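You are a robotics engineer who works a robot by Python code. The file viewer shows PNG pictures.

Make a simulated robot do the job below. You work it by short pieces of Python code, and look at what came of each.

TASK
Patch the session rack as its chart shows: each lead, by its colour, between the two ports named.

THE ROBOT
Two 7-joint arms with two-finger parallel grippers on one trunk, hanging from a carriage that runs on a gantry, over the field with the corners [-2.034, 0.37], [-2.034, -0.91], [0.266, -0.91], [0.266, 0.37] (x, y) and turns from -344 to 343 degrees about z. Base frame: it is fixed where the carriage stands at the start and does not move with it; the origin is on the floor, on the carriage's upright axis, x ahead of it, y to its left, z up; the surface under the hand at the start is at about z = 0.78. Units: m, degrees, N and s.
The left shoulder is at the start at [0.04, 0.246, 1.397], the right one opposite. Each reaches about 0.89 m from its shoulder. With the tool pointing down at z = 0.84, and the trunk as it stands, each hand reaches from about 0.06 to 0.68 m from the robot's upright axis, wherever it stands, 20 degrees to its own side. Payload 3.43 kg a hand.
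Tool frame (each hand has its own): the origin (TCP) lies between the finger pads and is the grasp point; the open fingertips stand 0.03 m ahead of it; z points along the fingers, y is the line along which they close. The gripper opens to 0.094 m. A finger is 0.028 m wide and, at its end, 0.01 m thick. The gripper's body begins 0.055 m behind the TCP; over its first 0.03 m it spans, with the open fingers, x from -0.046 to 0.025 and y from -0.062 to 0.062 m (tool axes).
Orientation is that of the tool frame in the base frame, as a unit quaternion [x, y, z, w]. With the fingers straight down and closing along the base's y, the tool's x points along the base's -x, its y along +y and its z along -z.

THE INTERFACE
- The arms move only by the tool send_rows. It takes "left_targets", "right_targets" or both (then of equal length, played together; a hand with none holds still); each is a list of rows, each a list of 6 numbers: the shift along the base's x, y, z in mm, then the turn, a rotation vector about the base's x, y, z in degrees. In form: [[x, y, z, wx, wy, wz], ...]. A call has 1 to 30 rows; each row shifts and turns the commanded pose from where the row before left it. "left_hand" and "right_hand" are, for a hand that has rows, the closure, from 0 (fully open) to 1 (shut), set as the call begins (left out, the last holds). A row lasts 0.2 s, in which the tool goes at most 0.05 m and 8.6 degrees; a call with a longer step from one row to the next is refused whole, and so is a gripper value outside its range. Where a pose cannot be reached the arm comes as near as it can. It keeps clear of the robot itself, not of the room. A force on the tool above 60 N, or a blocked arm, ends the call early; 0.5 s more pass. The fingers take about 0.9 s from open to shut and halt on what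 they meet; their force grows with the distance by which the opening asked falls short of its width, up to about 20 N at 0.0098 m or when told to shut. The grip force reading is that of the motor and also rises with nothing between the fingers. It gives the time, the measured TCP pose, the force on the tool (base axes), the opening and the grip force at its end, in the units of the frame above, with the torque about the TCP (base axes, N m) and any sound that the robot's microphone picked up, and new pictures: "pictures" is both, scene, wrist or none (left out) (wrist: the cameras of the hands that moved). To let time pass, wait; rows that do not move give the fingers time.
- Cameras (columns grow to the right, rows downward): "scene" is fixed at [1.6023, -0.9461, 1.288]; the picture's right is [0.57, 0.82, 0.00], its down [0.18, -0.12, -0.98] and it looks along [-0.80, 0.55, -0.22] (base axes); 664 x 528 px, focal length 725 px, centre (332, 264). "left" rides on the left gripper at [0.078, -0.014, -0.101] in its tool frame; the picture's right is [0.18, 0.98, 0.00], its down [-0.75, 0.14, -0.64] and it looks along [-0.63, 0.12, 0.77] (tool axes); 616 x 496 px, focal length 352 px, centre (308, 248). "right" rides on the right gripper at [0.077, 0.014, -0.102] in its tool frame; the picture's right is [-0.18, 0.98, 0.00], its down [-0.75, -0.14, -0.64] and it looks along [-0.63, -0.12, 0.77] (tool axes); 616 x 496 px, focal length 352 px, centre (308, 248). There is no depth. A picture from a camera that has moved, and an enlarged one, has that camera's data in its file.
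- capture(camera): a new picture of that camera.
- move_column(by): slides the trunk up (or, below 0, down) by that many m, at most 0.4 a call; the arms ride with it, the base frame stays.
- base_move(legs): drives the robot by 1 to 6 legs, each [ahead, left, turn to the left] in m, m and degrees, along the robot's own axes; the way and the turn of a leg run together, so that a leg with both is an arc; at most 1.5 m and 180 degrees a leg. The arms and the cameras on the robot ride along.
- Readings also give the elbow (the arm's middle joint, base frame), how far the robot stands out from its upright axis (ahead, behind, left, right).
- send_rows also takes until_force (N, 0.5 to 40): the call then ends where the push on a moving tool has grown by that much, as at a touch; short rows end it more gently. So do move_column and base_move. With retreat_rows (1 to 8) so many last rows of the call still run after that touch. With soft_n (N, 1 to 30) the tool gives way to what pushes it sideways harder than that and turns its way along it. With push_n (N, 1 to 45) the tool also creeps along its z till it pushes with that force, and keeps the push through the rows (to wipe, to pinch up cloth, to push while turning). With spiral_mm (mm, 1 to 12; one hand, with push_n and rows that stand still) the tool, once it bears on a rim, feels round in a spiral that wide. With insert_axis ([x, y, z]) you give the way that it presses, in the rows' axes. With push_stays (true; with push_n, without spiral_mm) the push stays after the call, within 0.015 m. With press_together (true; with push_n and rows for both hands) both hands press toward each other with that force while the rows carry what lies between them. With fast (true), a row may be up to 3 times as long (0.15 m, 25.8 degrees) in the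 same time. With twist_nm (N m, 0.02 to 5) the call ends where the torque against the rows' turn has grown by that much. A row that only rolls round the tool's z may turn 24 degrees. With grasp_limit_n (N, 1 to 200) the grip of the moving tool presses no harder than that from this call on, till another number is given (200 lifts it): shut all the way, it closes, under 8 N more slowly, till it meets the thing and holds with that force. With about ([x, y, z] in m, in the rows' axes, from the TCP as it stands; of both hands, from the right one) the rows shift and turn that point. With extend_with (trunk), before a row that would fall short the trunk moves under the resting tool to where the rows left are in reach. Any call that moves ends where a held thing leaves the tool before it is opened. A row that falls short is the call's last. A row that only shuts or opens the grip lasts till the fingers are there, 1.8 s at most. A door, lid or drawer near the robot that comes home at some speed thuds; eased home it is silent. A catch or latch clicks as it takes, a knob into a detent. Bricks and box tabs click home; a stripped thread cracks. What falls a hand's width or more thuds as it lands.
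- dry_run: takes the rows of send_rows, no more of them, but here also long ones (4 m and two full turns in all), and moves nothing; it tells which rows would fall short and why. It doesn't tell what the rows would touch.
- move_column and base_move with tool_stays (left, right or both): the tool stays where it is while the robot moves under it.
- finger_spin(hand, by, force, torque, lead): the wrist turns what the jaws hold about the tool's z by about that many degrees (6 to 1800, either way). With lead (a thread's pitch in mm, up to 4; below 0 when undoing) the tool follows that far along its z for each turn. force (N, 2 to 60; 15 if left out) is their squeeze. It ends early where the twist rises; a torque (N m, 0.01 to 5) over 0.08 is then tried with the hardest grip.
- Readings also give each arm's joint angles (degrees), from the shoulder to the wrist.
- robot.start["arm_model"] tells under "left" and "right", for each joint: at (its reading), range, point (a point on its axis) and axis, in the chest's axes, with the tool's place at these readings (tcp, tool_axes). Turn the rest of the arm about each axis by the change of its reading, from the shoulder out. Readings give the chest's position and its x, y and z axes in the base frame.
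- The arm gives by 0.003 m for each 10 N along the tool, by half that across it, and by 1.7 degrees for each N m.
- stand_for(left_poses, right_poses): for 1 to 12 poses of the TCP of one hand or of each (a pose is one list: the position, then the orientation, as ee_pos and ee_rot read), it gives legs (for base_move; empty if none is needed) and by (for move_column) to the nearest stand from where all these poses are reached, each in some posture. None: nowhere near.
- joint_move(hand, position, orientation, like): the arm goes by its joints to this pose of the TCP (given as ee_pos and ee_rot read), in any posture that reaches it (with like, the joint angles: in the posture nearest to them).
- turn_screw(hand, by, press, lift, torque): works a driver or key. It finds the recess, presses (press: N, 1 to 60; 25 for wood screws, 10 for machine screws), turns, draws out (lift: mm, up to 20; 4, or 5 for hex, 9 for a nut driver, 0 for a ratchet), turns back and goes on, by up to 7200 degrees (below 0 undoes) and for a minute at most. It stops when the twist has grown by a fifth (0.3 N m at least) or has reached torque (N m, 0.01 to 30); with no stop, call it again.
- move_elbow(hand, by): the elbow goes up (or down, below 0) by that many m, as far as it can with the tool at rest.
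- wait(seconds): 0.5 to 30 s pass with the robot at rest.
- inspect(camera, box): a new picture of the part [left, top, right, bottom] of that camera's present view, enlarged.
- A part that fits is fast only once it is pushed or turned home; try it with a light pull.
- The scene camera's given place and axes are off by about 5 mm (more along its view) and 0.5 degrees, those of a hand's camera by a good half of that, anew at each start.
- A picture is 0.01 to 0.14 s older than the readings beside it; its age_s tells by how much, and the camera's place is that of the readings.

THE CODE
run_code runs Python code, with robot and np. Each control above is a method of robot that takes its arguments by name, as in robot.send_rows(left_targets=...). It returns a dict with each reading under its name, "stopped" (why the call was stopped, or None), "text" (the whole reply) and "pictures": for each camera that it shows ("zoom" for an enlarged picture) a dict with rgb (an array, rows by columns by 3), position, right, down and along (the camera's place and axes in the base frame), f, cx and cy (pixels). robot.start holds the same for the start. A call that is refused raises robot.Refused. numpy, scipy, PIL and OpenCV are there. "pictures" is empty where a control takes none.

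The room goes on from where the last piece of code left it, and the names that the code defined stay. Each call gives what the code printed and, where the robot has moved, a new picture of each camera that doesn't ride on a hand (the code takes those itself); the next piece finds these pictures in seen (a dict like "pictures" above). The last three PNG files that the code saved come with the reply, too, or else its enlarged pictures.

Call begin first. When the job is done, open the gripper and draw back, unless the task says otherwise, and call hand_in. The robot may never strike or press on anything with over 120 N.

Request:
begin()

```text
The code runs in /workdir/runs/start0.
clock: 0.0
left_ee_pos: [0.5404, 0.3742, 1.3548]
left_ee_rot: [0.0, 1.0, 0.0, 0.0]
left_contact_force: [0.3, -0.1, 1.3]
left_moment: [0.0, -0.01, 0.02]
left_gripper_width: 0.0938
left_grasp_force: 0.1
left_joint angles: [130.8, -13.5, 118.3, 77.5, 83.7, 42.0, -146.2]
left_elbow: [0.3033, 0.1917, 1.6083]
right_ee_pos: [0.3518, -0.379, 1.2385]
right_ee_rot: [0.0, 1.0, 0.0, 0.0]
right_contact_force: [0.5, -0.4, 0.2]
right_moment: [0.0, 0.01, 0.02]
right_gripper_width: 0.0939
right_grasp_force: 0.1
right_joint angles: [-14.1, 119.6, 20.0, 129.7, -73.5, 24.0, 142.1]
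right_elbow: [0.115, -0.5352, 1.5621]
trunk travel left (down, up): [-0.55, 0.231]
robot x, y, heading: [0.0002, 0.0016, -0.2]
stands out: [0.595, 0.094, 0.465, 0.62]
chest position: [0.0002, -0.0009, 1.3972]
chest axes: [[1.0, 0.0, 0.0], [0.0, 1.0, 0.0], [0.0, 0.0, 1.0]]
at 0 s; pictures: scene
```

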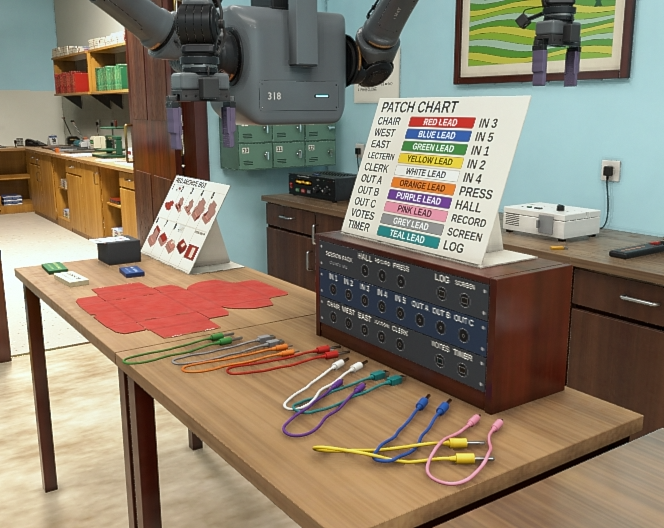

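```python
from PIL import Image
import json
def save(p,name):
    Image.fromarray(np.asarray(p['rgb']).astype(np.uint8)).save(name)
print(robot.start.keys())
print(robot.start['arm_model'])
r=robot.inspect(camera='scene',box=[330,85,540,275]); save(r['pictures']['zoom'],'a.png')
r=robot.inspect(camera='scene',box=[305,225,505,415]); save(r['pictures']['zoom'],'b.png')
r=robot.inspect(camera='scene',box=[110,310,520,500]); save(r['pictures']['zoom'],'c.png')
print({k:v for k,v in r['pictures']['zoom'].items() if k!='rgb'}, r['pictures']['zoom']['rgb'].shape)
print(r['text'])
```

```text
dict_keys(['stopped', 'text', 'clock', 'left_ee_pos', 'left_ee_rot', 'left_contact_force', 'left_moment', 'left_gripper_width', 'left_grasp_force', 'left_joint angles', 'left_elbow', 'right_ee_pos', 'right_ee_rot', 'right_contact_force', 'right_moment', 'right_gripper_width', 'right_grasp_force', 'right_joint angles', 'right_elbow', 'trunk travel left (down, up)', 'robot x, y, heading', 'stands out', 'chest position', 'chest axes', 'pictures', 'arm_model'])
{'left': {'at': [130.76, -13.49, 118.34, 77.46, 83.65, 41.97, -146.21], 'range': [[-66.0, 170.0], [-23.0, 147.0], [-147.0, 147.0], [2.0, 144.0], [-84.0, 84.0], [-115.0, 115.0], [-172.0, 172.0]], 'point': [[0.04, 0.1732, 0.0], [0.04, 0.2462, 0.0], [0.1149, 0.2225, 0.0645], [0.3041, 0.1939, 0.2081], [0.4973, 0.4031, 0.2057], [0.5407, 0.374, 0.1476], [0.5407, 0.374, 0.0926]], 'axis': [[0.0, -1.0, 0.0], [-0.6529, 0.0, 0.7575], [-0.7365, 0.2333, -0.6349], [-0.4908, 0.4615, 0.739], [-0.6179, 0.4136, -0.6687], [0.5563, 0.831, 0.0], [0.0, 0.0, 1.0]], 'slides': [False, False, False, False, False, False, False], 'tcp': [0.5407, 0.374, -0.0424], 'tool_axes': [[-1.0, 0.0001, 0.0], [0.0001, 1.0, 0.0], [0.0, 0.0, -1.0]]}, 'right': {'at': [-14.09, 119.58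, 20.04, 129.69, -73.52, 24.02, 142.12], 'range': [[-66.0, 170.0], [-23.0, 147.0], [-147.0, 147.0], [2.0, 144.0], [-84.0, 84.0], [-115.0, 115.0], [-172.0, 172.0]], 'point': [[0.04, -0.1732, 0.0], [0.04, -0.2462, 0.0], [0.0522, -0.3346, 0.0487], [0.1115, -0.5355, 0.1641], [0.3266, -0.359, 0.1035], [0.3517, -0.3786, 0.0321], [0.3516, -0.3786, -0.0229]], 'axis': [[0.0, -1.0, 0.0], [-0.9699, 0.0, 0.2434], [0.1201, -0.8697, 0.4788], [-0.1336, 0.4638, 0.8758], [0.7207, -0.5612, 0.4071], [0.6144, 0.789, -0.0001], [-0.0001, 0.0, -1.0]], 'slides': [False, False, False, False, False, False, False], 'tcp': [0.3516, -0.3786, -0.1579], 'tool_axes': [[-1.0, 0.0005, 0.0001], [0.0005, 1.0, 0.0], [-0.0001, 0.0, -1.0]]}}
{'position': array([ 1.6023, -0.9461,  1.288 ]), 'right': array([0.5676, 0.8233, 0.    ]), 'down': array([ 0.1785, -0.1231, -0.9762]), 'along': array([-0.8037,  0.5541, -0.2168]), 'f': 1174.7, 'cx': 359.5, 'cy': 100.4, 'age_s': 0.12} (528, 664, 3)
1.62 times; it has an f, cx and cy of its own
at 0 s; pictures: a.png, b.png, c.png
```

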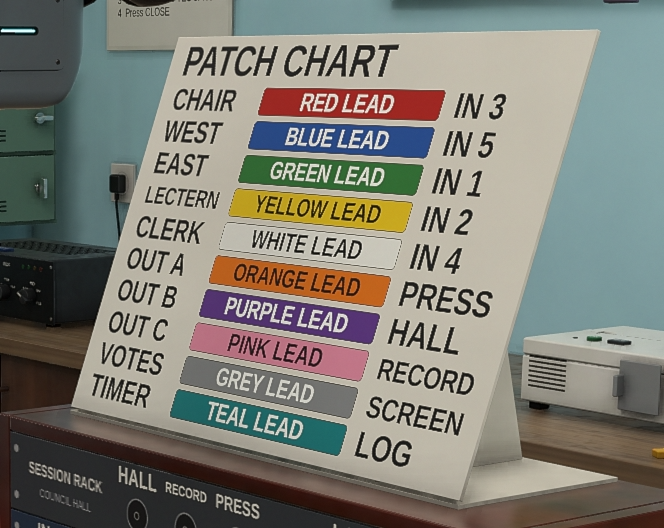

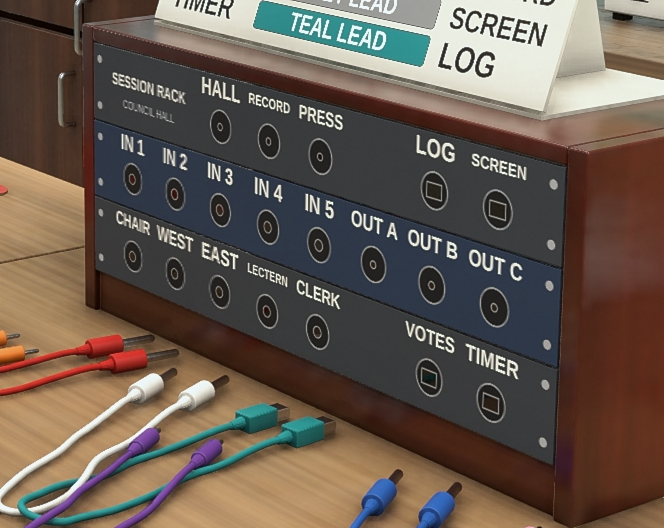

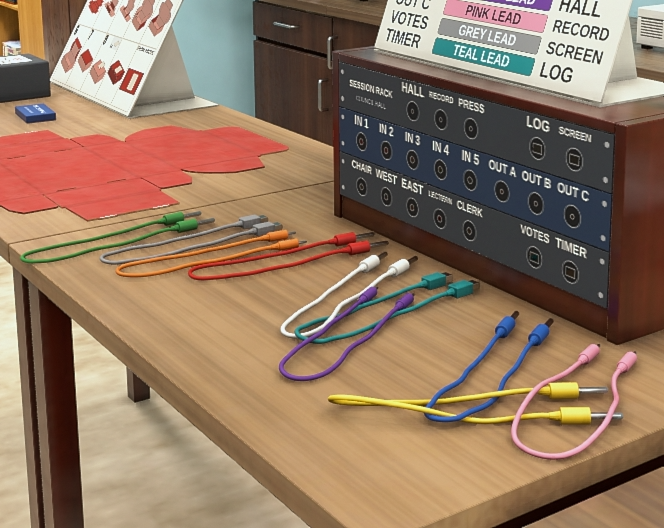

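```python
from scipy.spatial.transform import Rotation as R
def ray(p,u,v):
    d=np.array(p['along'])+np.array(p['right'])*(u-p['cx'])/p['f']+np.array(p['down'])*(v-p['cy'])/p['f']
    return np.array(p['position'],float),d/np.linalg.norm(d)
def onz(p,u,v,z):
    o,d=ray(p,u,v); return o+d*(z-o[2])/d[2]
def proj(p,X):
    d=np.array(X)-np.array(p['position']); z=d@np.array(p['along'])
    return np.array([p['cx']+p['f']*(d@np.array(p['right']))/z,p['cy']+p['f']*(d@np.array(p['down']))/z])
S0=robot.start['pictures']['scene']
for n,(u,v) in dict(rackL=(317,336),rackR=(490,415),rackRB=(566,392),green=(220,337),greenloop=(123,362),red=(330,350),white=(345,365),teal=(385,377),blue=(430,405),pink=(485,422),yellow=(460,450),yloop=(314,449),tc=(643,417),tn=(400,526),tf=(118,352)).items():
    print(n,onz(S0,u,v,0.78).round(3))
L=robot.capture(camera='left')['pictures']['left'];save(L,'a.png')
Rr=robot.capture(camera='right')['pictures']['right'];save(Rr,'b.png')
print({k:v for k,v in L.items() if k!='rgb'})
print({k:v for k,v in Rr.items() if k!='rgb'})
```

```text
rackL [ 0.311 -0.096  0.78 ]
rackR [ 0.825 -0.09   0.78 ]
rackRB [0.833 0.096 0.78 ]
green [ 0.194 -0.278  0.78 ]
greenloop [ 0.228 -0.509  0.78 ]
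red [ 0.405 -0.125  0.78 ]
white [ 0.495 -0.152  0.78 ]
teal [ 0.591 -0.127  0.78 ]
blue [ 0.737 -0.145  0.78 ]
pink [ 0.839 -0.117  0.78 ]
yellow [ 0.887 -0.22   0.78 ]
yloop [ 0.76  -0.398  0.78 ]
tc [0.974 0.113 0.78 ]
tn [ 0.99  -0.423  0.78 ]
tf [ 0.163 -0.497  0.78 ]
{'position': array([0.4627, 0.3598, 1.4577]), 'right': array([-0.1848,  0.9828,  0.0012]), 'down': array([0.7534, 0.1408, 0.6423]), 'along': array([ 0.631 ,  0.1196, -0.7664]), 'f': 351.6, 'cx': 308.0, 'cy': 248.0, 'age_s': 0.11}
{'position': array([ 0.2757, -0.3663,  1.3392]), 'right': array([ 0.1859,  0.9826, -0.0017]), 'down': array([ 0.7546, -0.1417,  0.6408]), 'along': array([ 0.6293, -0.1203, -0.7677]), 'f': 351.6, 'cx': 308.0, 'cy': 248.0, 'age_s': 0.11}
at 0 s; pictures: a.png, b.png
```

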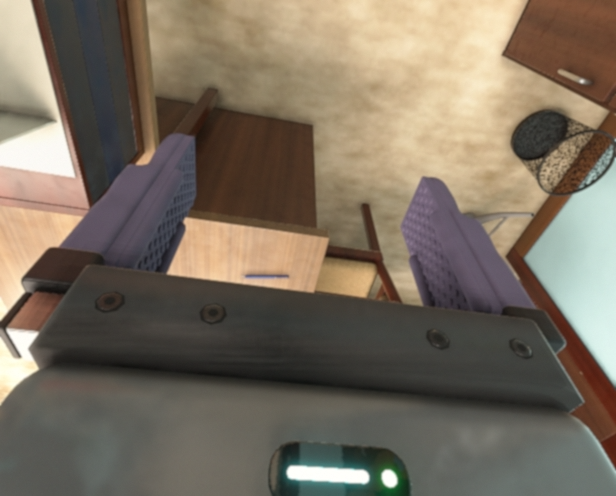

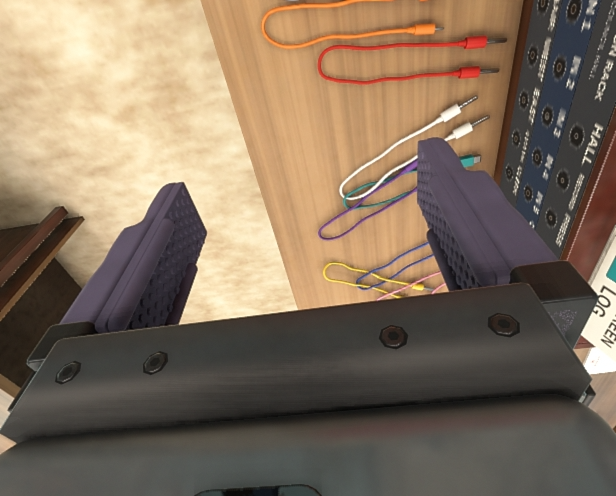

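```python
import time
def Rtool(yaw,a):
    # plug direction azimuth yaw (deg, 90=+y), a = tool pitch below the horizontal; camera at the rear
    d=np.array([np.cos(np.radians(yaw)),np.sin(np.radians(yaw)),0]); up=np.array([0,0,1.])
    z=d*np.cos(np.radians(a))-up*np.sin(np.radians(a))
    x=-d*np.sin(np.radians(a))-up*np.cos(np.radians(a))
    y=np.cross(z,x)
    return R.from_matrix(np.c_[x,y,z])
poses=[list(p)+list(Rtool(y,60).as_quat()) for p,y in [((0.37,-0.13,0.86),90),((0.78,-0.13,0.86),90),((0.78,-0.13,0.98),90),((0.19,-0.28,0.81),100),((0.89,-0.22,0.81),55),((0.84,-0.13,0.81),110),((0.5,-0.4,0.81),90)]]
print(robot.stand_for(right_poses=poses))
r=robot.inspect(camera='scene',box=[490,0,620,100]); save(r['pictures']['zoom'],'a.png')
r=robot.inspect(camera='scene',box=[100,0,400,200]); save(r['pictures']['zoom'],'b.png')
r=robot.inspect(camera='scene',box=[400,285,510,405]); save(r['pictures']['zoom'],'c.png')
```

```text
{'stopped': None, 'text': 'legs: [[0.2662, -0.15, 0.0], [0.0, 0.0, 30.0]]\nby: -0.1', 'legs': [[0.2662, -0.15, 0.0], [0.0, 0.0, 30.0]], 'by': -0.1, 'pictures': {}}
at 0 s; pictures: scene, a.png, b.png, c.png
```

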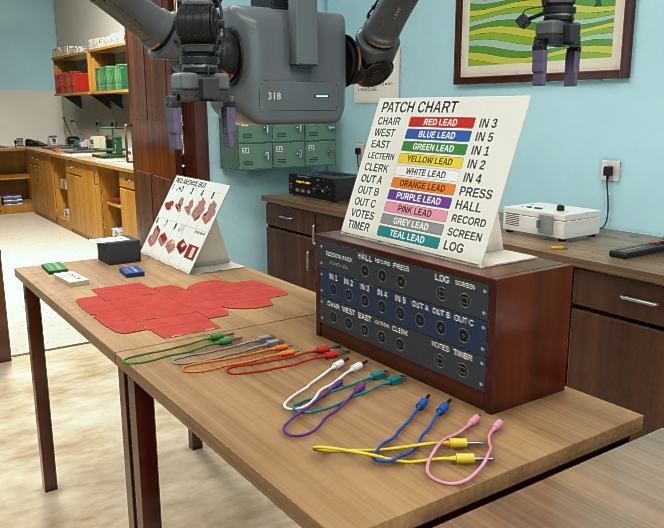

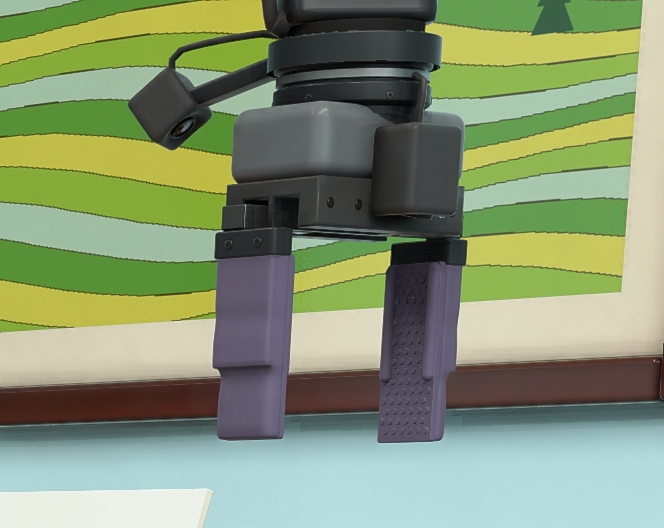

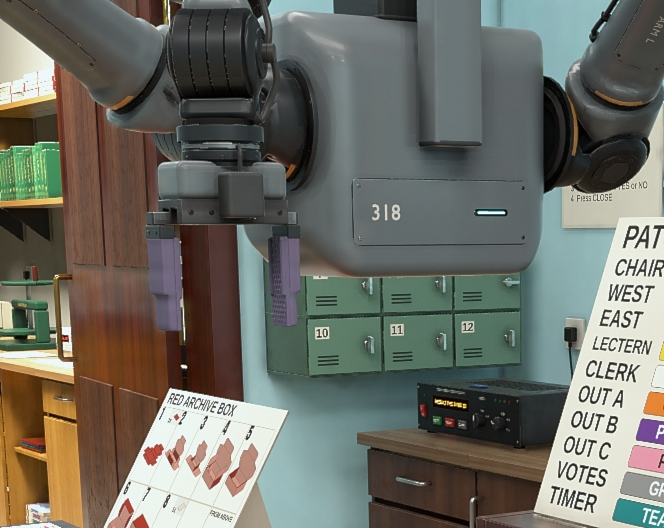

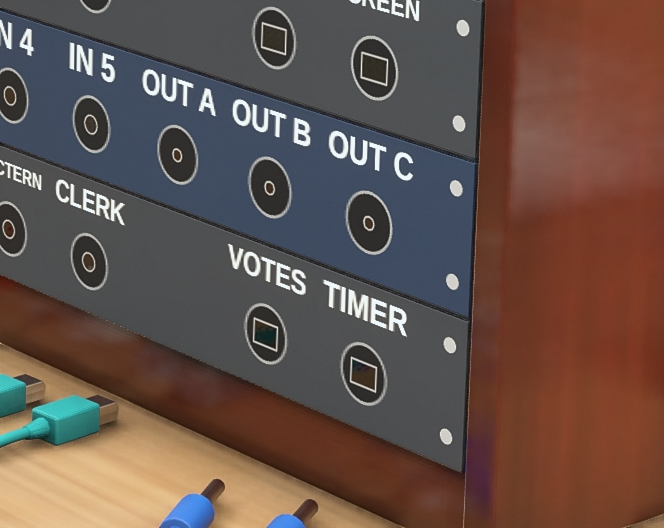

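```python
r=robot.move_column(by=0.15); print(r['stopped'])
r=robot.base_move(legs=[[0.0,-0.68,0],[0.26,0,0],[0,0,85]]); print(r['text'])
```

```text
None
clock: 11.1
left_ee_pos: [-0.0638, -0.0998, 1.5051]
left_ee_rot: [-0.676, 0.736, 0.0, 0.001]
left_contact_force: [-0.2, 0.0, 0.6]
left_moment: [-0.02, -0.03, -0.03]
left_gripper_width: 0.0938
left_grasp_force: 0.0
left_joint angles: [130.9, -13.4, 118.5, 77.5, 83.6, 42.0, -146.3]
left_elbow: [0.0963, -0.3499, 1.7551]
right_ee_pos: [0.669, -0.3505, 1.3894]
right_ee_rot: [-0.676, 0.737, 0.0, 0.0]
right_contact_force: [-0.3, 0.9, 0.5]
right_moment: [-0.01, 0.01, -0.02]
right_gripper_width: 0.0939
right_grasp_force: 0.0
right_joint angles: [-14.0, 119.8, 19.9, 129.6, -73.4, 24.1, 142.1]
right_elbow: [0.8043, -0.6077, 1.7125]
trunk travel left (down, up): [-0.7, 0.081]
robot x, y, heading: [0.2637, -0.667, 85.1]
stands out: [0.595, 0.094, 0.466, 0.619]
chest position: [0.2635, -0.6698, 1.5476]
chest axes: [[0.0845, 0.9964, 0.0001], [-0.9964, 0.0845, 0.0002], [0.0002, -0.0001, 1.0]]
at 11 s; pictures: scene
```

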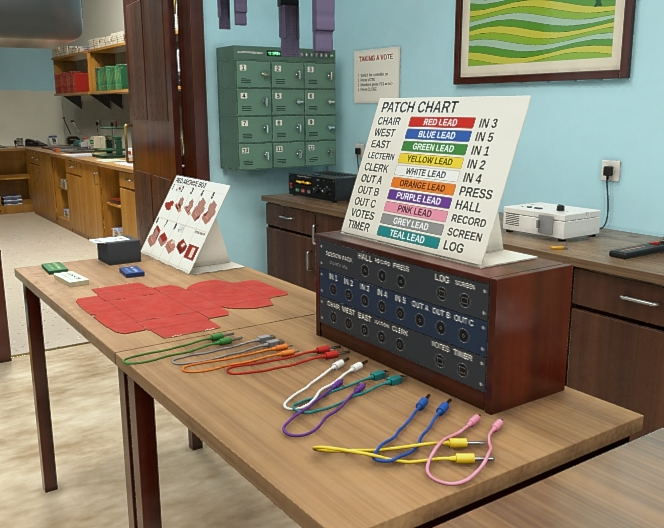

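```python
ST={}
def upd(r):
    for k,v in r.items():
        if k not in('pictures',): ST[k]=v
    return r
def pose(h='right'):
    return np.array(ST[h+'_ee_pos'],float),R.from_quat(ST[h+'_ee_rot'])
def rows_to(p0,R0,p1,R1,step=0.04,astep=7.0,n=None):
    dp=np.array(p1)-p0; rv=np.degrees((R1*R0.inv()).as_rotvec())
    if n is None: n=int(max(1,np.ceil(np.linalg.norm(dp)/step),np.ceil(np.linalg.norm(rv)/astep)))
    return [list(dp*1000/n)+list(rv/n) for _ in range(n)]
def brief(h='right'):
    p,Q=pose(h)
    print(h,'pos',p.round(4),'F',ST[h+'_contact_force'],'w',ST[h+'_gripper_width'],'gf',ST[h+'_grasp_force'],'stop',ST['stopped'],'j',np.round(ST[h+'_joint angles']).tolist())
def send(rows,h='right',hand=None,**kw):
    a={h+'_targets':[[float(x) for x in r] for r in rows]}
    if hand is not None: a[h+'_hand']=float(hand)
    a.update(kw)
    return upd(robot.send_rows(**a))
def dry(p1,R1,h='right'):
    p0,R0=pose(h)
    r=robot.dry_run(**{h+'_targets':[[float(x) for x in r] for r in rows_to(p0,R0,p1,R1,n=10)]})
    return r['text']
r=upd(robot.move_column(by=-0.25)); print(r['text'])
print(type(r['right_ee_rot']),r['right_ee_rot'],r['right_ee_pos'])
for p,y in [((0.37,-0.13,0.86),90),((0.78,-0.13,0.86),90),((0.78,-0.13,0.98),90),((0.19,-0.28,0.81),100),((0.89,-0.22,0.81),55),((0.84,-0.13,0.81),110),((0.5,-0.4,0.81),90)]:
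    print(p,y,dry(p,Rtool(y,60)))
```

```text
clock: 14.8
left_ee_pos: [-0.0636, -0.1, 1.2546]
left_ee_rot: [-0.676, 0.736, 0.0, 0.001]
left_contact_force: [0.1, 0.1, 0.7]
left_moment: [-0.01, 0.0, -0.02]
left_gripper_width: 0.0938
left_grasp_force: 0.0
left_joint angles: [130.6, -13.6, 118.4, 77.8, 83.3, 41.8, -146.6]
left_elbow: [0.097, -0.3483, 1.5074]
right_ee_pos: [0.6706, -0.352, 1.1394]
right_ee_rot: [-0.676, 0.737, 0.0, 0.0]
right_contact_force: [0.6, 0.5, -0.6]
right_moment: [0.03, 0.03, 0.0]
right_gripper_width: 0.0939
right_grasp_force: 0.1
right_joint angles: [-14.3, 119.6, 19.9, 129.7, -73.2, 23.8, 142.2]
right_elbow: [0.8028, -0.6045, 1.464]
trunk travel left (down, up): [-0.45, 0.331]
robot x, y, heading: [0.2637, -0.667, 85.0]
stands out: [0.595, 0.094, 0.465, 0.62]
chest position: [0.2637, -0.671, 1.2993]
chest axes: [[0.0856, 0.9963, -0.0001], [-0.9963, 0.0856, 0.0], [0.0, 0.0001, 1.0]]
<class 'list'> [-0.676, 0.737, 0.0, 0.0] [0.6706, -0.352, 1.1394]
(0.37, -0.13, 0.86) 90 right hand would fall short: row 7, 8, 9, 10 (row 7: joint 1, 2 at its end (1 is at the shoulder); short by 0.047 m and 3.0 degrees; another posture of the arm reaches the last pose; with extend_with the robot looks for a place from which the rows are in reach)
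(0.78, -0.13, 0.86) 90 right hand would fall short: row 10 (row 10: joint 1 at its end (1 is at the shoulder); short by 0.038 m and 3.0 degrees; another posture of the arm reaches the last pose; with extend_with the robot looks for a place from which the rows are in reach)
(0.78, -0.13, 0.98) 90 every row is in reach
(0.19, -0.28, 0.81) 100 right hand would fall short: row 5, 6, 7, 8, 9, 10 (row 5: joint 1, 7 at its end (1 is at the shoulder); short by 0.06 m and 4.0 degrees; another posture of the arm reaches the last pose; with extend_with the robot looks for a place from which the rows are in reach)
(0.89, -0.22, 0.81) 55 right hand would fall short: row 9, 10 (row 9: joint 1 at its end (1 is at the shoulder); short by 0.018 m and 2.0 degrees; another posture of the arm reaches the last pose; with extend_with the robot looks for a place from which the rows are in reach)
(0.84, -0.13, 0.81) 110 right hand would fall short: row 8, 9, 10 (row 8: joint 1 at its end (1 is at the shoulder); short by 0.011 m and 1.0 degrees; another posture of the arm reaches the last pose; with extend_with the robot looks for a place from which the rows are in reach)
(0.5, -0.4, 0.81) 90 right hand would fall short: row 8, 9, 10 (row 8: joint 1, 2 at its end (1 is at the shoulder); short by 0.024 m and 2.0 degrees; another posture of the arm reaches the last pose; with extend_with the robot looks for a place from which the rows are in reach)
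at 15 s; pictures: scene
```

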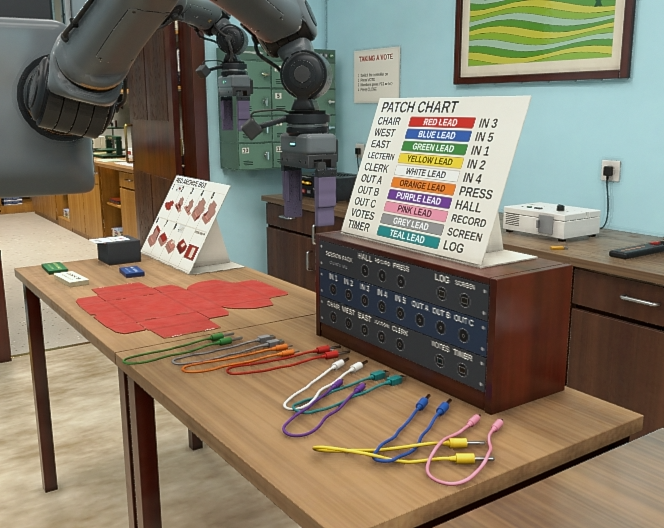

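```python
from scipy.optimize import least_squares
AM=robot.start['arm_model']
def fk(q,h='right',chest=None):
    m=AM[h]; Rm=np.eye(3); t=np.zeros(3); pts=[]
    for i in range(7):
        ax=np.array(m['axis'][i]); ax=ax/np.linalg.norm(ax); pt=np.array(m['point'][i])
        pts.append(Rm@pt+t)
        Ri=R.from_rotvec(ax*np.radians(q[i]-m['at'][i])).as_matrix()
        t=t+Rm@(pt-Ri@pt); Rm=Rm@Ri
    p=Rm@np.array(m['tcp'])+t; T=Rm@np.array(m['tool_axes']).T
    if chest is None: chest=(np.array(ST['chest position']),np.array(ST['chest axes']).T)
    c,A=chest
    return A@p+c,A@T,[A@x+c for x in pts]
p,T,pts=fk(ST['right_joint angles']); print(p,R.from_matrix(T).as_quat(),pts[3],ST['right_elbow'])
def ik(p1,R1,q0,h='right',chest=None,w=0.02):
    rg=np.array(AM[h]['range']); mid=rg.mean(1); half=(rg[:,1]-rg[:,0])/2
    def f(q):
        p,T,_=fk(q,h,chest)
        return np.r_[(p-p1)*10,(R.from_matrix(T)*R1.inv()).as_rotvec()*3,w*((q-mid)/half)**3]
    s=least_squares(f,np.clip(q0,rg[:,0]+.1,rg[:,1]-.1),bounds=(rg[:,0],rg[:,1]),x_scale=30,max_nfev=60)
    p,T,pts=fk(s.x,h,chest)
    return s.x,np.linalg.norm(p-p1),np.min(np.minimum(s.x-rg[:,0],rg[:,1]-s.x)),pts[3]
rng=np.random.default_rng(0); rg=np.array(AM['right']['range'])
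sol=[]
for k in range(14):
    q,e,m,el=ik(np.array([0.57,-0.2,0.86]),Rtool(90,60),rng.uniform(rg[:,0],rg[:,1]))
    if e<0.003: print(q.round(0),round(e,4),round(m),el.round(2))
```

```text
[ 0.67077207 -0.352778    1.13962024] [-6.75956033e-01  7.36941777e-01  4.04785959e-04 -3.07268524e-04] [ 0.80679147 -0.60509931  1.46315638] [0.8028, -0.6045, 1.464]
[ 48.  58. -77. 108. -42. -42. 110.] 0.0001 36 [ 0.79 -0.52  1.17]
[ 26.  52. -46. 107. -49. -48.  98.] 0.0 35 [ 0.77 -0.56  1.1 ]
at 15 s; pictures: none, as the robot has not moved
```

```python
W=[((0.37,-0.13,0.86),90),((0.78,-0.13,0.86),90),((0.78,-0.13,0.98),90),((0.37,-0.13,0.92),90),((0.19,-0.28,0.81),100),((0.89,-0.22,0.81),55),((0.84,-0.13,0.81),110),((0.5,-0.4,0.81),90),((0.7,-0.4,0.81),90),((0.3,-0.4,0.81),90),((0.5,-0.3,0.95),90)]
def chest_at(x,y,hd,z):
    return np.array([x,y,z]),R.from_euler('z',hd,degrees=True).as_matrix()
for ch in [(0.264,-0.67,85,1.30),(0.264,-0.72,85,1.25),(0.264,-0.67,70,1.25)]:
    print(ch)
    for p,y in W:
        q,e,m,el=ik(np.array(p),Rtool(y,60),np.array([40,55,-65,107,-45,-45,105.]),chest=chest_at(*ch))
        print('  ',p,y,q.round(0),round(e,4),round(m),el.round(2))
```

```text
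(0.264, -0.67, 85, 1.3)
   (0.37, -0.13, 0.86) 90 [ 33.  19. -49.  89. -48. -68.  92.] 0.0001 36 [ 0.61 -0.46  1.04]
   (0.78, -0.13, 0.86) 90 [ 42.  61. -57.  77. -43. -17.  82.] 0.0 41 [ 0.81 -0.54  1.17]
   (0.78, -0.13, 0.98) 90 [ 67.  70. -75.  88. -53. -13.  97.] 0.0 31 [ 0.83 -0.54  1.25]
   (0.37, -0.13, 0.92) 90 [ 66.  24. -83.  93. -68. -47. 141.] 0.0 16 [ 0.65 -0.37  1.17]
   (0.19, -0.28, 0.81) 100 [ 26.   8. -78.  93.  -0. -77.  65.] 0.0 31 [ 0.55 -0.5   1.  ]
   (0.89, -0.22, 0.81) 55 [ 10.  57. -20.  76. -39. -35.  92.] 0.0 45 [ 0.8  -0.61  1.12]
   (0.84, -0.13, 0.81) 110 [ 50.  54. -69.  47. -42.  10.  53.] 0.0 42 [ 0.78 -0.49  1.17]
   (0.5, -0.4, 0.81) 90 [ -1.  59. -65. 128.  18. -61.  57.] 0.0 16 [ 0.79 -0.67  1.1 ]
   (0.7, -0.4, 0.81) 90 [  2.  87. -64. 120.   2. -29.  83.] 0.0 24 [ 0.85 -0.67  1.26]
   (0.3, -0.4, 0.81) 90 [  36.   27. -101.  117.   -7.  -87.  103.] 0.0 27 [ 0.66 -0.48  1.04]
   (0.5, -0.3, 0.95) 90 [  78.   54. -102.  135.  -67.  -49.  158.] 0.0 9 [ 0.79 -0.46  1.25]
(0.264, -0.72, 85, 1.25)
   (0.37, -0.13, 0.86) 90 [ 51.  18. -59.  80. -64. -58. 113.] 0.0 20 [ 0.61 -0.44  1.05]
   (0.78, -0.13, 0.86) 90 [ 58.  57. -67.  70. -48. -14.  86.] 0.0 36 [ 0.8  -0.54  1.15]
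   (0.78, -0.13, 0.98) 90 [ 82.  63. -86.  79. -57.  -8.  98.] 0.0 27 [ 0.81 -0.55  1.23]
   (0.37, -0.13, 0.92) 90 [ 79.  20. -90.  86. -68. -35. 143.] 0.0 16 [ 0.63 -0.39  1.19]
   (0.19, -0.28, 0.81) 100 [ 27.   5. -65.  93. -20. -80.  72.] 0.0 28 [ 0.53 -0.53  0.95]
   (0.89, -0.22, 0.81) 55 [ 24.  57. -25.  72. -47. -37.  94.] 0.0 37 [ 0.8  -0.62  1.08]
   (0.84, -0.13, 0.81) 110 [ 64.  48. -81.  39. -45.  15.  56.] 0.0 37 [ 0.76 -0.5   1.14]
   (0.5, -0.4, 0.81) 90 [  1.  56. -44. 131. -29. -66.  89.] 0.0 13 [ 0.78 -0.7   1.04]
   (0.7, -0.4, 0.81) 90 [  8.  89. -56. 122. -14. -30.  93.] 0.0 22 [ 0.85 -0.71  1.22]
   (0.3, -0.4, 0.81) 90 [ 24.  27. -79. 120.  -9. -90.  85.] 0.0 24 [ 0.65 -0.58  0.97]
   (0.5, -0.3, 0.95) 90 [  94.   51. -107.  131.  -68.  -36.  161.] 0.0 11 [ 0.78 -0.49  1.26]
(0.264, -0.67, 70, 1.25)
   (0.37, -0.13, 0.86) 90 [ 50.   4. -63.  77. -61. -60. 104.] 0.0 23 [ 0.6  -0.46  1.04]
   (0.78, -0.13, 0.86) 90 [ 65.  40. -73.  64. -50. -14.  81.] 0.0 34 [ 0.78 -0.54  1.14]
   (0.78, -0.13, 0.98) 90 [ 86.  45. -90.  74. -57.  -6.  97.] 0.0 27 [ 0.8  -0.55  1.23]
   (0.37, -0.13, 0.92) 90 [ 77.   5. -90.  82. -67. -36. 138.] 0.0 17 [ 0.62 -0.4   1.18]
   (0.19, -0.28, 0.81) 100 [ 26.  -3. -76.  91. -13. -79.  63.] 0.0 20 [ 0.52 -0.55  0.95]
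   (0.89, -0.22, 0.81) 55 [ 39.  44. -40.  68. -47. -39.  88.] 0.0 37 [ 0.78 -0.62  1.07]
   (0.84, -0.13, 0.81) 110 [ 71.  29. -97.  30. -42.  23.  59.] 0.0 28 [ 0.74 -0.49  1.15]
   (0.5, -0.4, 0.81) 90 [  7.  47. -51. 129. -34. -67.  80.] 0.0 15 [ 0.74 -0.75  1.  ]
   (0.7, -0.4, 0.81) 90 [ 10.  73. -44. 120. -33. -32.  83.] 0.0 24 [ 0.82 -0.78  1.13]
   (0.3, -0.4, 0.81) 90 [ 27.  20. -87. 118. -19. -89.  88.] 0.0 26 [ 0.64 -0.6   0.96]
   (0.5, -0.3, 0.95) 90 [  94.   35. -107.  128.  -65.  -35.  158.] 0.0 14 [ 0.77 -0.5   1.26]
at 15 s; pictures: none, as the robot has not moved
```

```python
tp=np.array([0.68,-0.33,1.05]); tR=Rtool(90,65)
q,e,m,el=ik(tp,tR,np.array([40,70,-65,115,-45,-25,110.])); print(q.round(),e,m,el)
q0=np.array(ST['right_joint angles'])
P=[fk(q0+(q-q0)*s)[0] for s in np.linspace(0,1,6)]; print(np.round(P,3))
if max(p[1] for p in P)<-0.2:
    r=upd(robot.joint_move(hand='right',position=list(tp),orientation=list(tR.as_quat()),like=[float(x) for x in q])); brief()
def cap(c='right'):
    return robot.capture(camera=c)['pictures'][c]
def zoom(c,box):
    return robot.inspect(camera=c,box=[int(round(b)) for b in box])['pictures']['zoom']
A=cap(); save(A,'a.png')
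```

```text
[  5. 106. -16. 138. -52. -13. 129.] 2.3127907252056058e-05 5.8711290765524495 [ 0.84090909 -0.65823431  1.3875109 ]
[[ 0.671 -0.353  1.14 ]
 [ 0.682 -0.348  1.119]
 [ 0.688 -0.343  1.099]
 [ 0.689 -0.338  1.081]
 [ 0.687 -0.334  1.064]
 [ 0.68  -0.33   1.05 ]]
right pos [ 0.6815 -0.3304  1.05  ] F [0.5, 0.4, -0.2] w 0.0939 gf 0.1 stop None j [7.0, 107.0, -18.0, 138.0, -51.0, -13.0, 129.0]
at 16 s; pictures: scene, a.png
```

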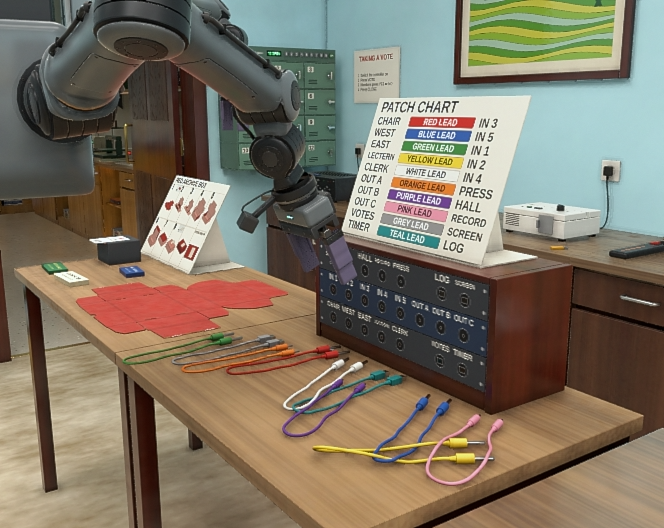

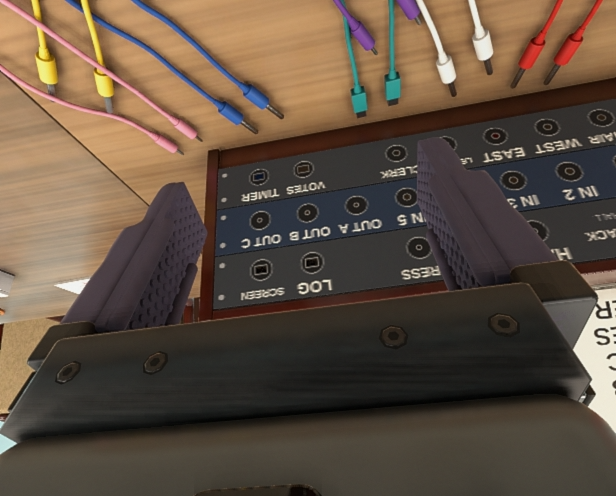

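```python
def tri(obs):
    M=np.zeros((3,3)); b=np.zeros(3); rs=[]
    for p,u,v in obs:
        o,d=ray(p,u,v); P=np.eye(3)-np.outer(d,d); M+=P; b+=P@o; rs.append((o,P))
    X=np.linalg.solve(M,b)
    return X,[round(float(np.linalg.norm(P@(X-o)))*1000,2) for o,P in rs]
for n,a,s in [('TIMER',(259,177),(462,370)),('VOTES',(304,170),(441,363)),('OUTC',(260,221),(463,334)),('SCREEN',(261,270),(465,299)),('CHAIR',(601,118),(334,317)),('WEST',(548,127),(348,322)),('IN2',(569,171),(348,295))]:
    X,e=tri([(A,*a),(S0,*s)]); print(n,X.round(4),e)
print({k:v for k,v in A.items() if k!='rgb'})
z=zoom('right',[230,140,350,240]); save(z,'a.png'); print({k:v for k,v in z.items() if k!='rgb'},z['rgb'].shape)
z=zoom('right',[330,0,530,130]); save(z,'b.png')
```

```text
TIMER [ 0.7646 -0.1003  0.841 ] [2.08, 2.08]
VOTES [ 0.7086 -0.0956  0.8367] [0.81, 0.81]
OUTC [ 0.7643 -0.1012  0.9047] [2.7, 2.7]
SCREEN [ 0.7647 -0.0999  0.9654] [2.96, 2.96]
CHAIR [ 0.3706 -0.0945  0.8366] [3.08, 3.08]
WEST [ 0.4305 -0.1006  0.8414] [3.15, 3.15]
IN2 [ 0.4275 -0.0974  0.899 ] [1.89, 1.89]
{'position': array([ 0.6664, -0.4444,  1.1078]), 'right': array([-0.983 ,  0.1659,  0.0785]), 'down': array([0.1411, 0.4099, 0.9012]), 'along': array([ 0.1173,  0.8969, -0.4264]), 'f': 351.6, 'cx': 308.0, 'cy': 248.0, 'age_s': 0.114}
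{'position': array([ 0.6664, -0.4444,  1.1078]), 'right': array([-0.983 ,  0.1659,  0.0785]), 'down': array([0.1411, 0.4099, 0.9012]), 'along': array([ 0.1173,  0.8969, -0.4264]), 'f': 1744.0, 'cx': 397.3, 'cy': 535.7, 'age_s': 0.114} (496, 616, 3)
at 16 s; pictures: a.png, b.png
```

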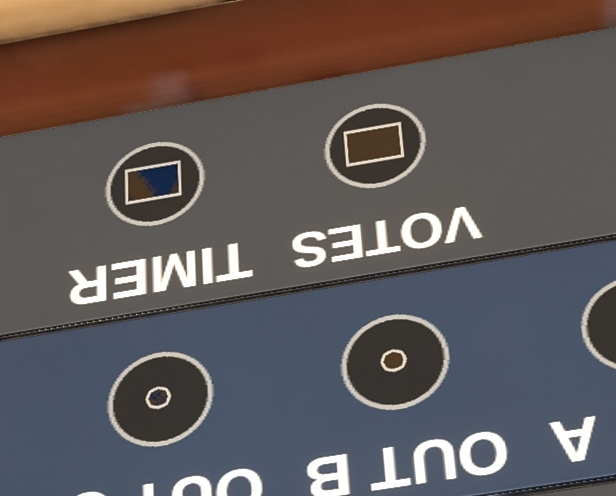

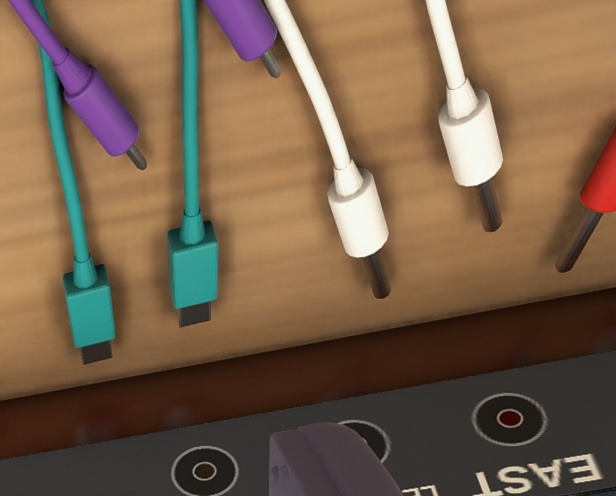

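```python
import cv2
from scipy.ndimage import map_coordinates
NAMES={'CHAIR':(0,0),'WEST':(1,0),'EAST':(2,0),'LECTERN':(3,0),'CLERK':(4,0),'VOTES':(6,0),'TIMER':(7,0),
'IN1':(0,1),'IN2':(1,1),'IN3':(2,1),'IN4':(3,1),'IN5':(4,1),'OUTA':(5,1),'OUTB':(6,1),'OUTC':(7,1),
'HALL':(2,2),'RECORD':(3,2),'PRESS':(4,2),'LOG':(6,2),'SCREEN':(7,2)}
PORT={n:np.array([0.372+0.056*c,-0.098,0.839+0.062*r]) for n,(c,r) in NAMES.items()}
def projN(p,X):
    d=X-np.array(p['position']); z=d@np.array(p['along'])
    return p['cx']+p['f']*(d@np.array(p['right']))/z,p['cy']+p['f']*(d@np.array(p['down']))/z
def rectify(p,c,e1,e2,w,h,res):
    a=(np.arange(int(round(w/res)))+0.5)*res-w/2; b=(np.arange(int(round(h/res)))+0.5)*res-h/2
    X=np.array(c)+a[None,:,None]*np.array(e1)+b[:,None,None]*np.array(e2)
    u,v=projN(p,X)
    return cv2.remap(np.asarray(p['rgb']).astype(np.uint8),(u-0.5).astype(np.float32),(v-0.5).astype(np.float32),cv2.INTER_CUBIC)
EX=np.array([1.,0,0]);EY=np.array([0,1.,0]);EZ=np.array([0,0,1.])
CAL={'right':np.zeros(6),'left':np.zeros(6),'scene':np.zeros(6)}
def fix(p,c,cal=None):
    k=CAL[c] if cal is None else cal
    B=np.c_[p['right'],p['down'],p['along']].astype(float)
    U,_,Vt=np.linalg.svd(B); B=U@Vt
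    B2=B@R.from_rotvec(k[3:6]).as_matrix()
    q=dict(p); q['position']=np.array(p['position'])+B@k[:3]; q['right'],q['down'],q['along']=B2.T
    return q
SZ={'right':(616,496),'left':(616,496),'scene':(664,528)}
def zoom_at(c,full,X,rad):
    # raw enlarged picture round the point X (radius rad, m); full = corrected full picture
    u,v=proj(full,X); d=(np.array(X)-full['position'])@full['along']; W_,H_=SZ[c]
    hh=max(full['f']*rad/d,H_/12); hw=hh*W_/H_
    hh=min(hh,H_/2);hw=min(hw,W_/2)
    u=np.clip(u,hw,W_-hw); v=np.clip(v,hh,H_-hh)
    return zoom(c,[u-hw,v-hh,u+hw,v+hh])
def ringfit(pz,X,r0=0.0112,W_=0.05,res=0.0001):
    im=rectify(pz,X,EX,-EZ,W_,W_,res); g=im.astype(np.float32).mean(2)
    n=int(r0/res)+20; yy,xx=np.mgrid[-n:n+1,-n:n+1]; rr=np.hypot(xx,yy)*res
    T=(np.exp(-((rr-r0)/0.0006)**2)-0.35*((rr<r0-0.001)&(rr>0.008))).astype(np.float32)
    m=cv2.matchTemplate(g,T,cv2.TM_CCOEFF_NORMED); _,sc,_,loc=cv2.minMaxLoc(m)
    c=np.array(loc,float)+n
    th=np.linspace(0,2*np.pi,90,endpoint=False); rs=np.arange(r0/res-16,r0/res+16,0.5)
    for it in range(2):
        P=map_coordinates(cv2.GaussianBlur(g,(0,0),1.5),[c[1]+np.outer(np.sin(th),rs),c[0]+np.outer(np.cos(th),rs)],order=1)
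        base=np.maximum(P[:,:6].mean(1),P[:,-6:].mean(1)); pk=P.max(1)
        Wt=np.clip(P-(base+0.4*(pk-base))[:,None],0,None); ok=(pk-base)>12
        if ok.sum()<40: return None,im
        rk=(Wt*rs).sum(1)/(Wt.sum(1)+1e-9)
        pts=np.c_[c[0]+rk*np.cos(th),c[1]+rk*np.sin(th)][ok]
        s=least_squares(lambda k:np.hypot(pts[:,0]-k[0],pts[:,1]-k[1])-k[2],[c[0],c[1],r0/res],loss='soft_l1',f_scale=1.0)
        c=s.x[:2]
    rms=np.sqrt(np.mean(s.fun**2))*res
    Xc=np.array(X)+EX*((c[0]+0.5)*res-W_/2)-EZ*((c[1]+0.5)*res-W_/2)
    return dict(X=Xc,r=s.x[2]*res,rms=rms,n=int(ok.sum()),sc=sc),im
OBS=[]
def survey(c,tag,names=None,show=False):
    full=fix(cap(c),c); W_,H_=SZ[c]; out=[];ims=[]
    for n in (names or PORT):
        X=PORT[n]; u,v=proj(full,X)
        if (X-full['position'])@full['along']<0.03 or not(15<u<W_-15 and 15<v<H_-15): continue
        if c!='scene' and v>330: continue
        raw=zoom_at(c,full,X,0.025); pz=fix(raw,c)
        f,im=ringfit(pz,X); ims.append(cv2.resize(im,(125,125)))
        if f and f['n']>=80 and f['rms']<0.0003 and f['sc']>0.35:
            uv=proj(pz,f['X']); meta={k:raw[k] for k in raw if k!='rgb'}
            OBS.append((c,tag,n,meta,uv)); out.append(n)
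        if show: print(n,f and (((f['X']-X)*1000).round(1),round(f['r']*1000,2),round(f['rms']*1000,2),f['n'],round(f['sc'],2)))
    return out,ims
t=time.time()
o,ims=survey('right','v0',show=True); print(o,time.time()-t)
o,ims2=survey('scene','s',show=True); print(o,time.time()-t)
def tile(ims,k=5):
    ims=list(ims)
    while len(ims)%k: ims.append(np.zeros_like(ims[0]))
    return np.vstack([np.hstack(ims[i:i+k]) for i in range(0,len(ims),k)])
Image.fromarray(tile(ims+ims2,8)).save('a.png')
```

```text
WEST (array([-0.9,  0. , -3.3]), np.float64(12.04), np.float64(0.05), 88, 0.33)
EAST (array([-0.4,  0. , -3.2]), np.float64(12.06), np.float64(0.05), 67, 0.33)
LECTERN (array([-0.1,  0. , -3. ]), np.float64(12.08), np.float64(0.07), 40, 0.49)
CLERK (array([ 0.1,  0. , -2.9]), np.float64(12.04), np.float64(0.05), 90, 0.34)
VOTES (array([ 0.8,  0. , -2.5]), np.float64(12.04), np.float64(0.05), 90, 0.26)
TIMER (array([ 1.2,  0. , -2.3]), np.float64(12.07), np.float64(0.05), 78, 0.26)
IN2 (array([-1.3,  0. , -3. ]), np.float64(12.06), np.float64(0.05), 84, 0.33)
IN3 (array([-0.9,  0. , -2.8]), np.float64(12.07), np.float64(0.05), 63, 0.32)
IN4 None
IN5 (array([-0.1,  0. , -2.6]), np.float64(12.03), np.float64(0.2), 79, 0.36)
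OUTA (array([ 0.4,  0. , -2.4]), np.float64(12.08), np.float64(0.05), 69, 0.34)
OUTB (array([ 0.7,  0. , -2.2]), np.float64(12.05), np.float64(0.05), 87, 0.34)
OUTC (array([ 1. ,  0. , -2.1]), np.float64(12.09), np.float64(0.04), 72, 0.34)
HALL (array([-1.3,  0. , -2.4]), np.float64(12.06), np.float64(0.05), 43, 0.46)
RECORD None
PRESS (array([-0.2,  0. , -2.2]), np.float64(12.01), np.float64(0.2), 80, 0.35)
LOG (array([ 0.6,  0. , -1.8]), np.float64(12.07), np.float64(0.05), 86, 0.26)
SCREEN (array([ 1. ,  0. , -1.7]), np.float64(12.1), np.float64(0.04), 76, 0.24)
['PRESS'] 35.43113470077515
CHAIR (array([5.6, 0. , 1.4]), np.float64(11.91), np.float64(0.07), 87, 0.4)
WEST (array([4.8, 0. , 1.6]), np.float64(11.83), np.float64(0.04), 90, 0.44)
EAST (array([4. , 0. , 1.9]), np.float64(11.9), np.float64(0.05), 90, 0.39)
LECTERN (array([3.2, 0. , 2.2]), np.float64(11.84), np.float64(0.04), 90, 0.42)
CLERK (array([2.4, 0. , 2.4]), np.float64(11.84), np.float64(0.05), 90, 0.42)
VOTES (array([0.9, 0. , 3. ]), np.float64(11.85), np.float64(0.05), 90, 0.35)
TIMER (array([0.2, 0. , 3.2]), np.float64(11.91), np.float64(0.05), 90, 0.31)
IN1 (array([5.1, 0. , 0.7]), np.float64(11.91), np.float64(0.07), 90, 0.42)
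IN2 (array([4.3, 0. , 1. ]), np.float64(11.84), np.float64(0.05), 90, 0.44)
IN3 (array([3.5, 0. , 1.3]), np.float64(11.91), np.float64(0.05), 90, 0.38)
IN4 (array([2.8, 0. , 1.6]), np.float64(11.84), np.float64(0.05), 90, 0.42)
IN5 (array([1.9, 0. , 1.8]), np.float64(11.84), np.float64(0.05), 90, 0.42)
OUTA (array([1.2, 0. , 2.1]), np.float64(11.91), np.float64(0.06), 90, 0.39)
OUTB (array([0.4, 0. , 2.4]), np.float64(11.85), np.float64(0.05), 90, 0.42)
OUTC (array([-0.2,  0. ,  2.6]), np.float64(11.91), np.float64(0.05), 90, 0.38)
HALL (array([3. , 0. , 0.7]), np.float64(11.9), np.float64(0.05), 90, 0.4)
RECORD (array([2.3, 0. , 1. ]), np.float64(11.85), np.float64(0.04), 90, 0.43)
PRESS (array([1.4, 0. , 1.2]), np.float64(11.85), np.float64(0.05), 90, 0.43)
LOG (array([-0. ,  0. ,  1.8]), np.float64(11.85), np.float64(0.05), 90, 0.35)
SCREEN (array([-0.7,  0. ,  2.1]), np.float64(11.91), np.float64(0.05), 90, 0.3)
['CHAIR', 'WEST', 'EAST', 'LECTERN', 'CLERK', 'VOTES', 'IN1', 'IN2', 'IN3', 'IN4', 'IN5', 'OUTA', 'OUTB', 'OUTC', 'HALL', 'RECORD', 'PRESS'] 69.00510144233704
at 16 s; pictures: a.png
```

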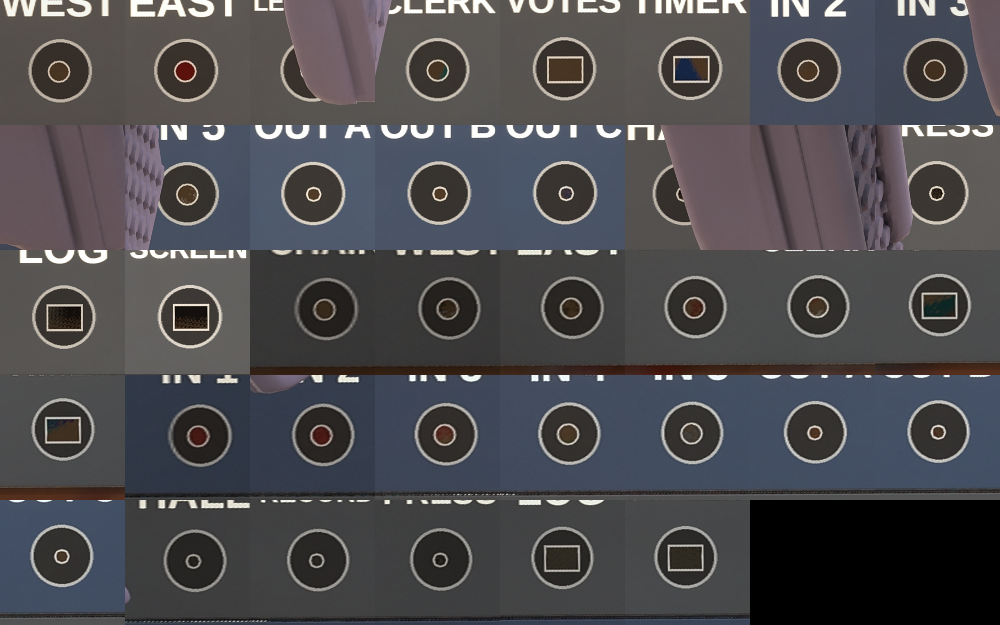

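```python
def goto(p1,R1=None,h='right',hand=None,step=0.035,astep=7.0,refine=0,tol=0.0004,**kw):
    p0,R0=pose(h)
    if R1 is None: R1=R0
    rows=rows_to(p0,R0,p1,R1,step,astep)
    for i in range(0,len(rows),30):
        r=send(rows[i:i+30],h,hand,**kw)
        if r['stopped']: print('STOPPED',r['stopped']); return r
    for k in range(refine):
        p0,R0=pose(h)
        if np.linalg.norm(p0-p1)<tol and np.degrees((R1*R0.inv()).magnitude())<0.3: break
        if np.linalg.norm(p0-p1)>0.006: break
        r=send(rows_to(p0,R0,p1,R1,n=1),h)
    p0,R0=pose(h)
    if np.linalg.norm(p0-p1)>0.004 or np.degrees((R1*R0.inv()).magnitude())>1.5: print('OFF',(p0-p1).round(4),np.degrees((R1*R0.inv()).magnitude()).round(1),r['text'][-300:])
    return r
def survey(c,tag,names=None,show=False,rad=0.06):
    full=fix(cap(c),c); W_,H_=SZ[c]; out=[]; zs=[]
    for n in (names or PORT):
        X=PORT[n]; u,v=proj(full,X)
        if (X-full['position'])@full['along']<0.03 or not(20<u<W_-20 and 20<v<H_-20): continue
        if c!='scene' and v>300: continue
        raw=None
        for z in zs:
            pz=fix(z,c); cs=[proj(pz,X+a*0.017*EX+b*0.017*EZ) for a in(-1,1) for b in(-1,1)]
            if all(0<a<W_ and 0<b<H_ for a,b in cs): raw=z;break
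        if raw is None: raw=zoom_at(c,full,X,rad); zs.append(raw)
        pz=fix(raw,c)
        f,im=ringfit(pz,X,r0=0.012)
        if f and f['n']>=75 and f['rms']<0.00013 and abs(f['r']-0.012)<0.0006:
            uv=proj(pz,f['X']); meta={k:raw[k] for k in raw if k!='rgb'}
            OBS.append((c,tag,n,meta,uv)); out.append(n)
        if show: print(n,f and (((f['X']-X)*1000).round(1),round(f['r']*1000,2),round(f['rms']*1000,2),f['n'],round(f['sc'],2)))
    return out
OBS=[]
print(survey('scene','s',rad=0.04))
print(survey('right','v0'))
for i,(p,y,a) in enumerate([((0.70,-0.22,0.97),90,60),((0.72,-0.17,0.90),90,60),((0.58,-0.2,0.92),70,60),((0.56,-0.2,0.93),110,60)]):
    goto(np.array(p),Rtool(y,a)); brief()
    print(survey('right','v%d'%(i+1)))
save(cap(),'a.png')
```

```text
['CHAIR', 'WEST', 'EAST', 'LECTERN', 'CLERK', 'VOTES', 'TIMER', 'IN1', 'IN2', 'IN3', 'IN4', 'IN5', 'OUTA', 'OUTB', 'OUTC', 'HALL', 'RECORD', 'PRESS', 'LOG', 'SCREEN']
['WEST', 'EAST', 'CLERK', 'VOTES', 'TIMER', 'IN2', 'IN3', 'OUTA', 'OUTB', 'OUTC', 'LOG', 'SCREEN']
right pos [ 0.6977 -0.2183  0.9698] F [0.3, -0.5, -0.1] w 0.0939 gf 0.0 stop None j [15.0, 66.0, -17.0, 113.0, -67.0, -32.0, 102.0]
['LECTERN', 'CLERK', 'VOTES', 'TIMER', 'IN4', 'OUTA', 'OUTB', 'OUTC']
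right pos [ 0.7216 -0.1726  0.9   ] F [-0.4, 0.1, -0.1] w 0.0939 gf 0.0 stop None j [18.0, 57.0, -22.0, 96.0, -57.0, -33.0, 84.0]
['CLERK', 'VOTES', 'TIMER', 'OUTB', 'OUTC']
right pos [ 0.581  -0.2006  0.9199] F [-1.3, 0.1, -0.3] w 0.0939 gf 0.0 stop None j [33.0, 46.0, -41.0, 110.0, -84.0, -59.0, 141.0]
['EAST', 'CLERK', 'VOTES', 'IN3', 'IN5', 'OUTA', 'OUTB']
right pos [ 0.5591 -0.199   0.9317] F [0.9, -0.3, -0.1] w 0.0939 gf 0.0 stop None j [33.0, 56.0, -43.0, 113.0, -63.0, -34.0, 93.0]
['EAST', 'LECTERN', 'CLERK', 'VOTES', 'IN3', 'IN4']
at 22 s; pictures: scene, a.png
```

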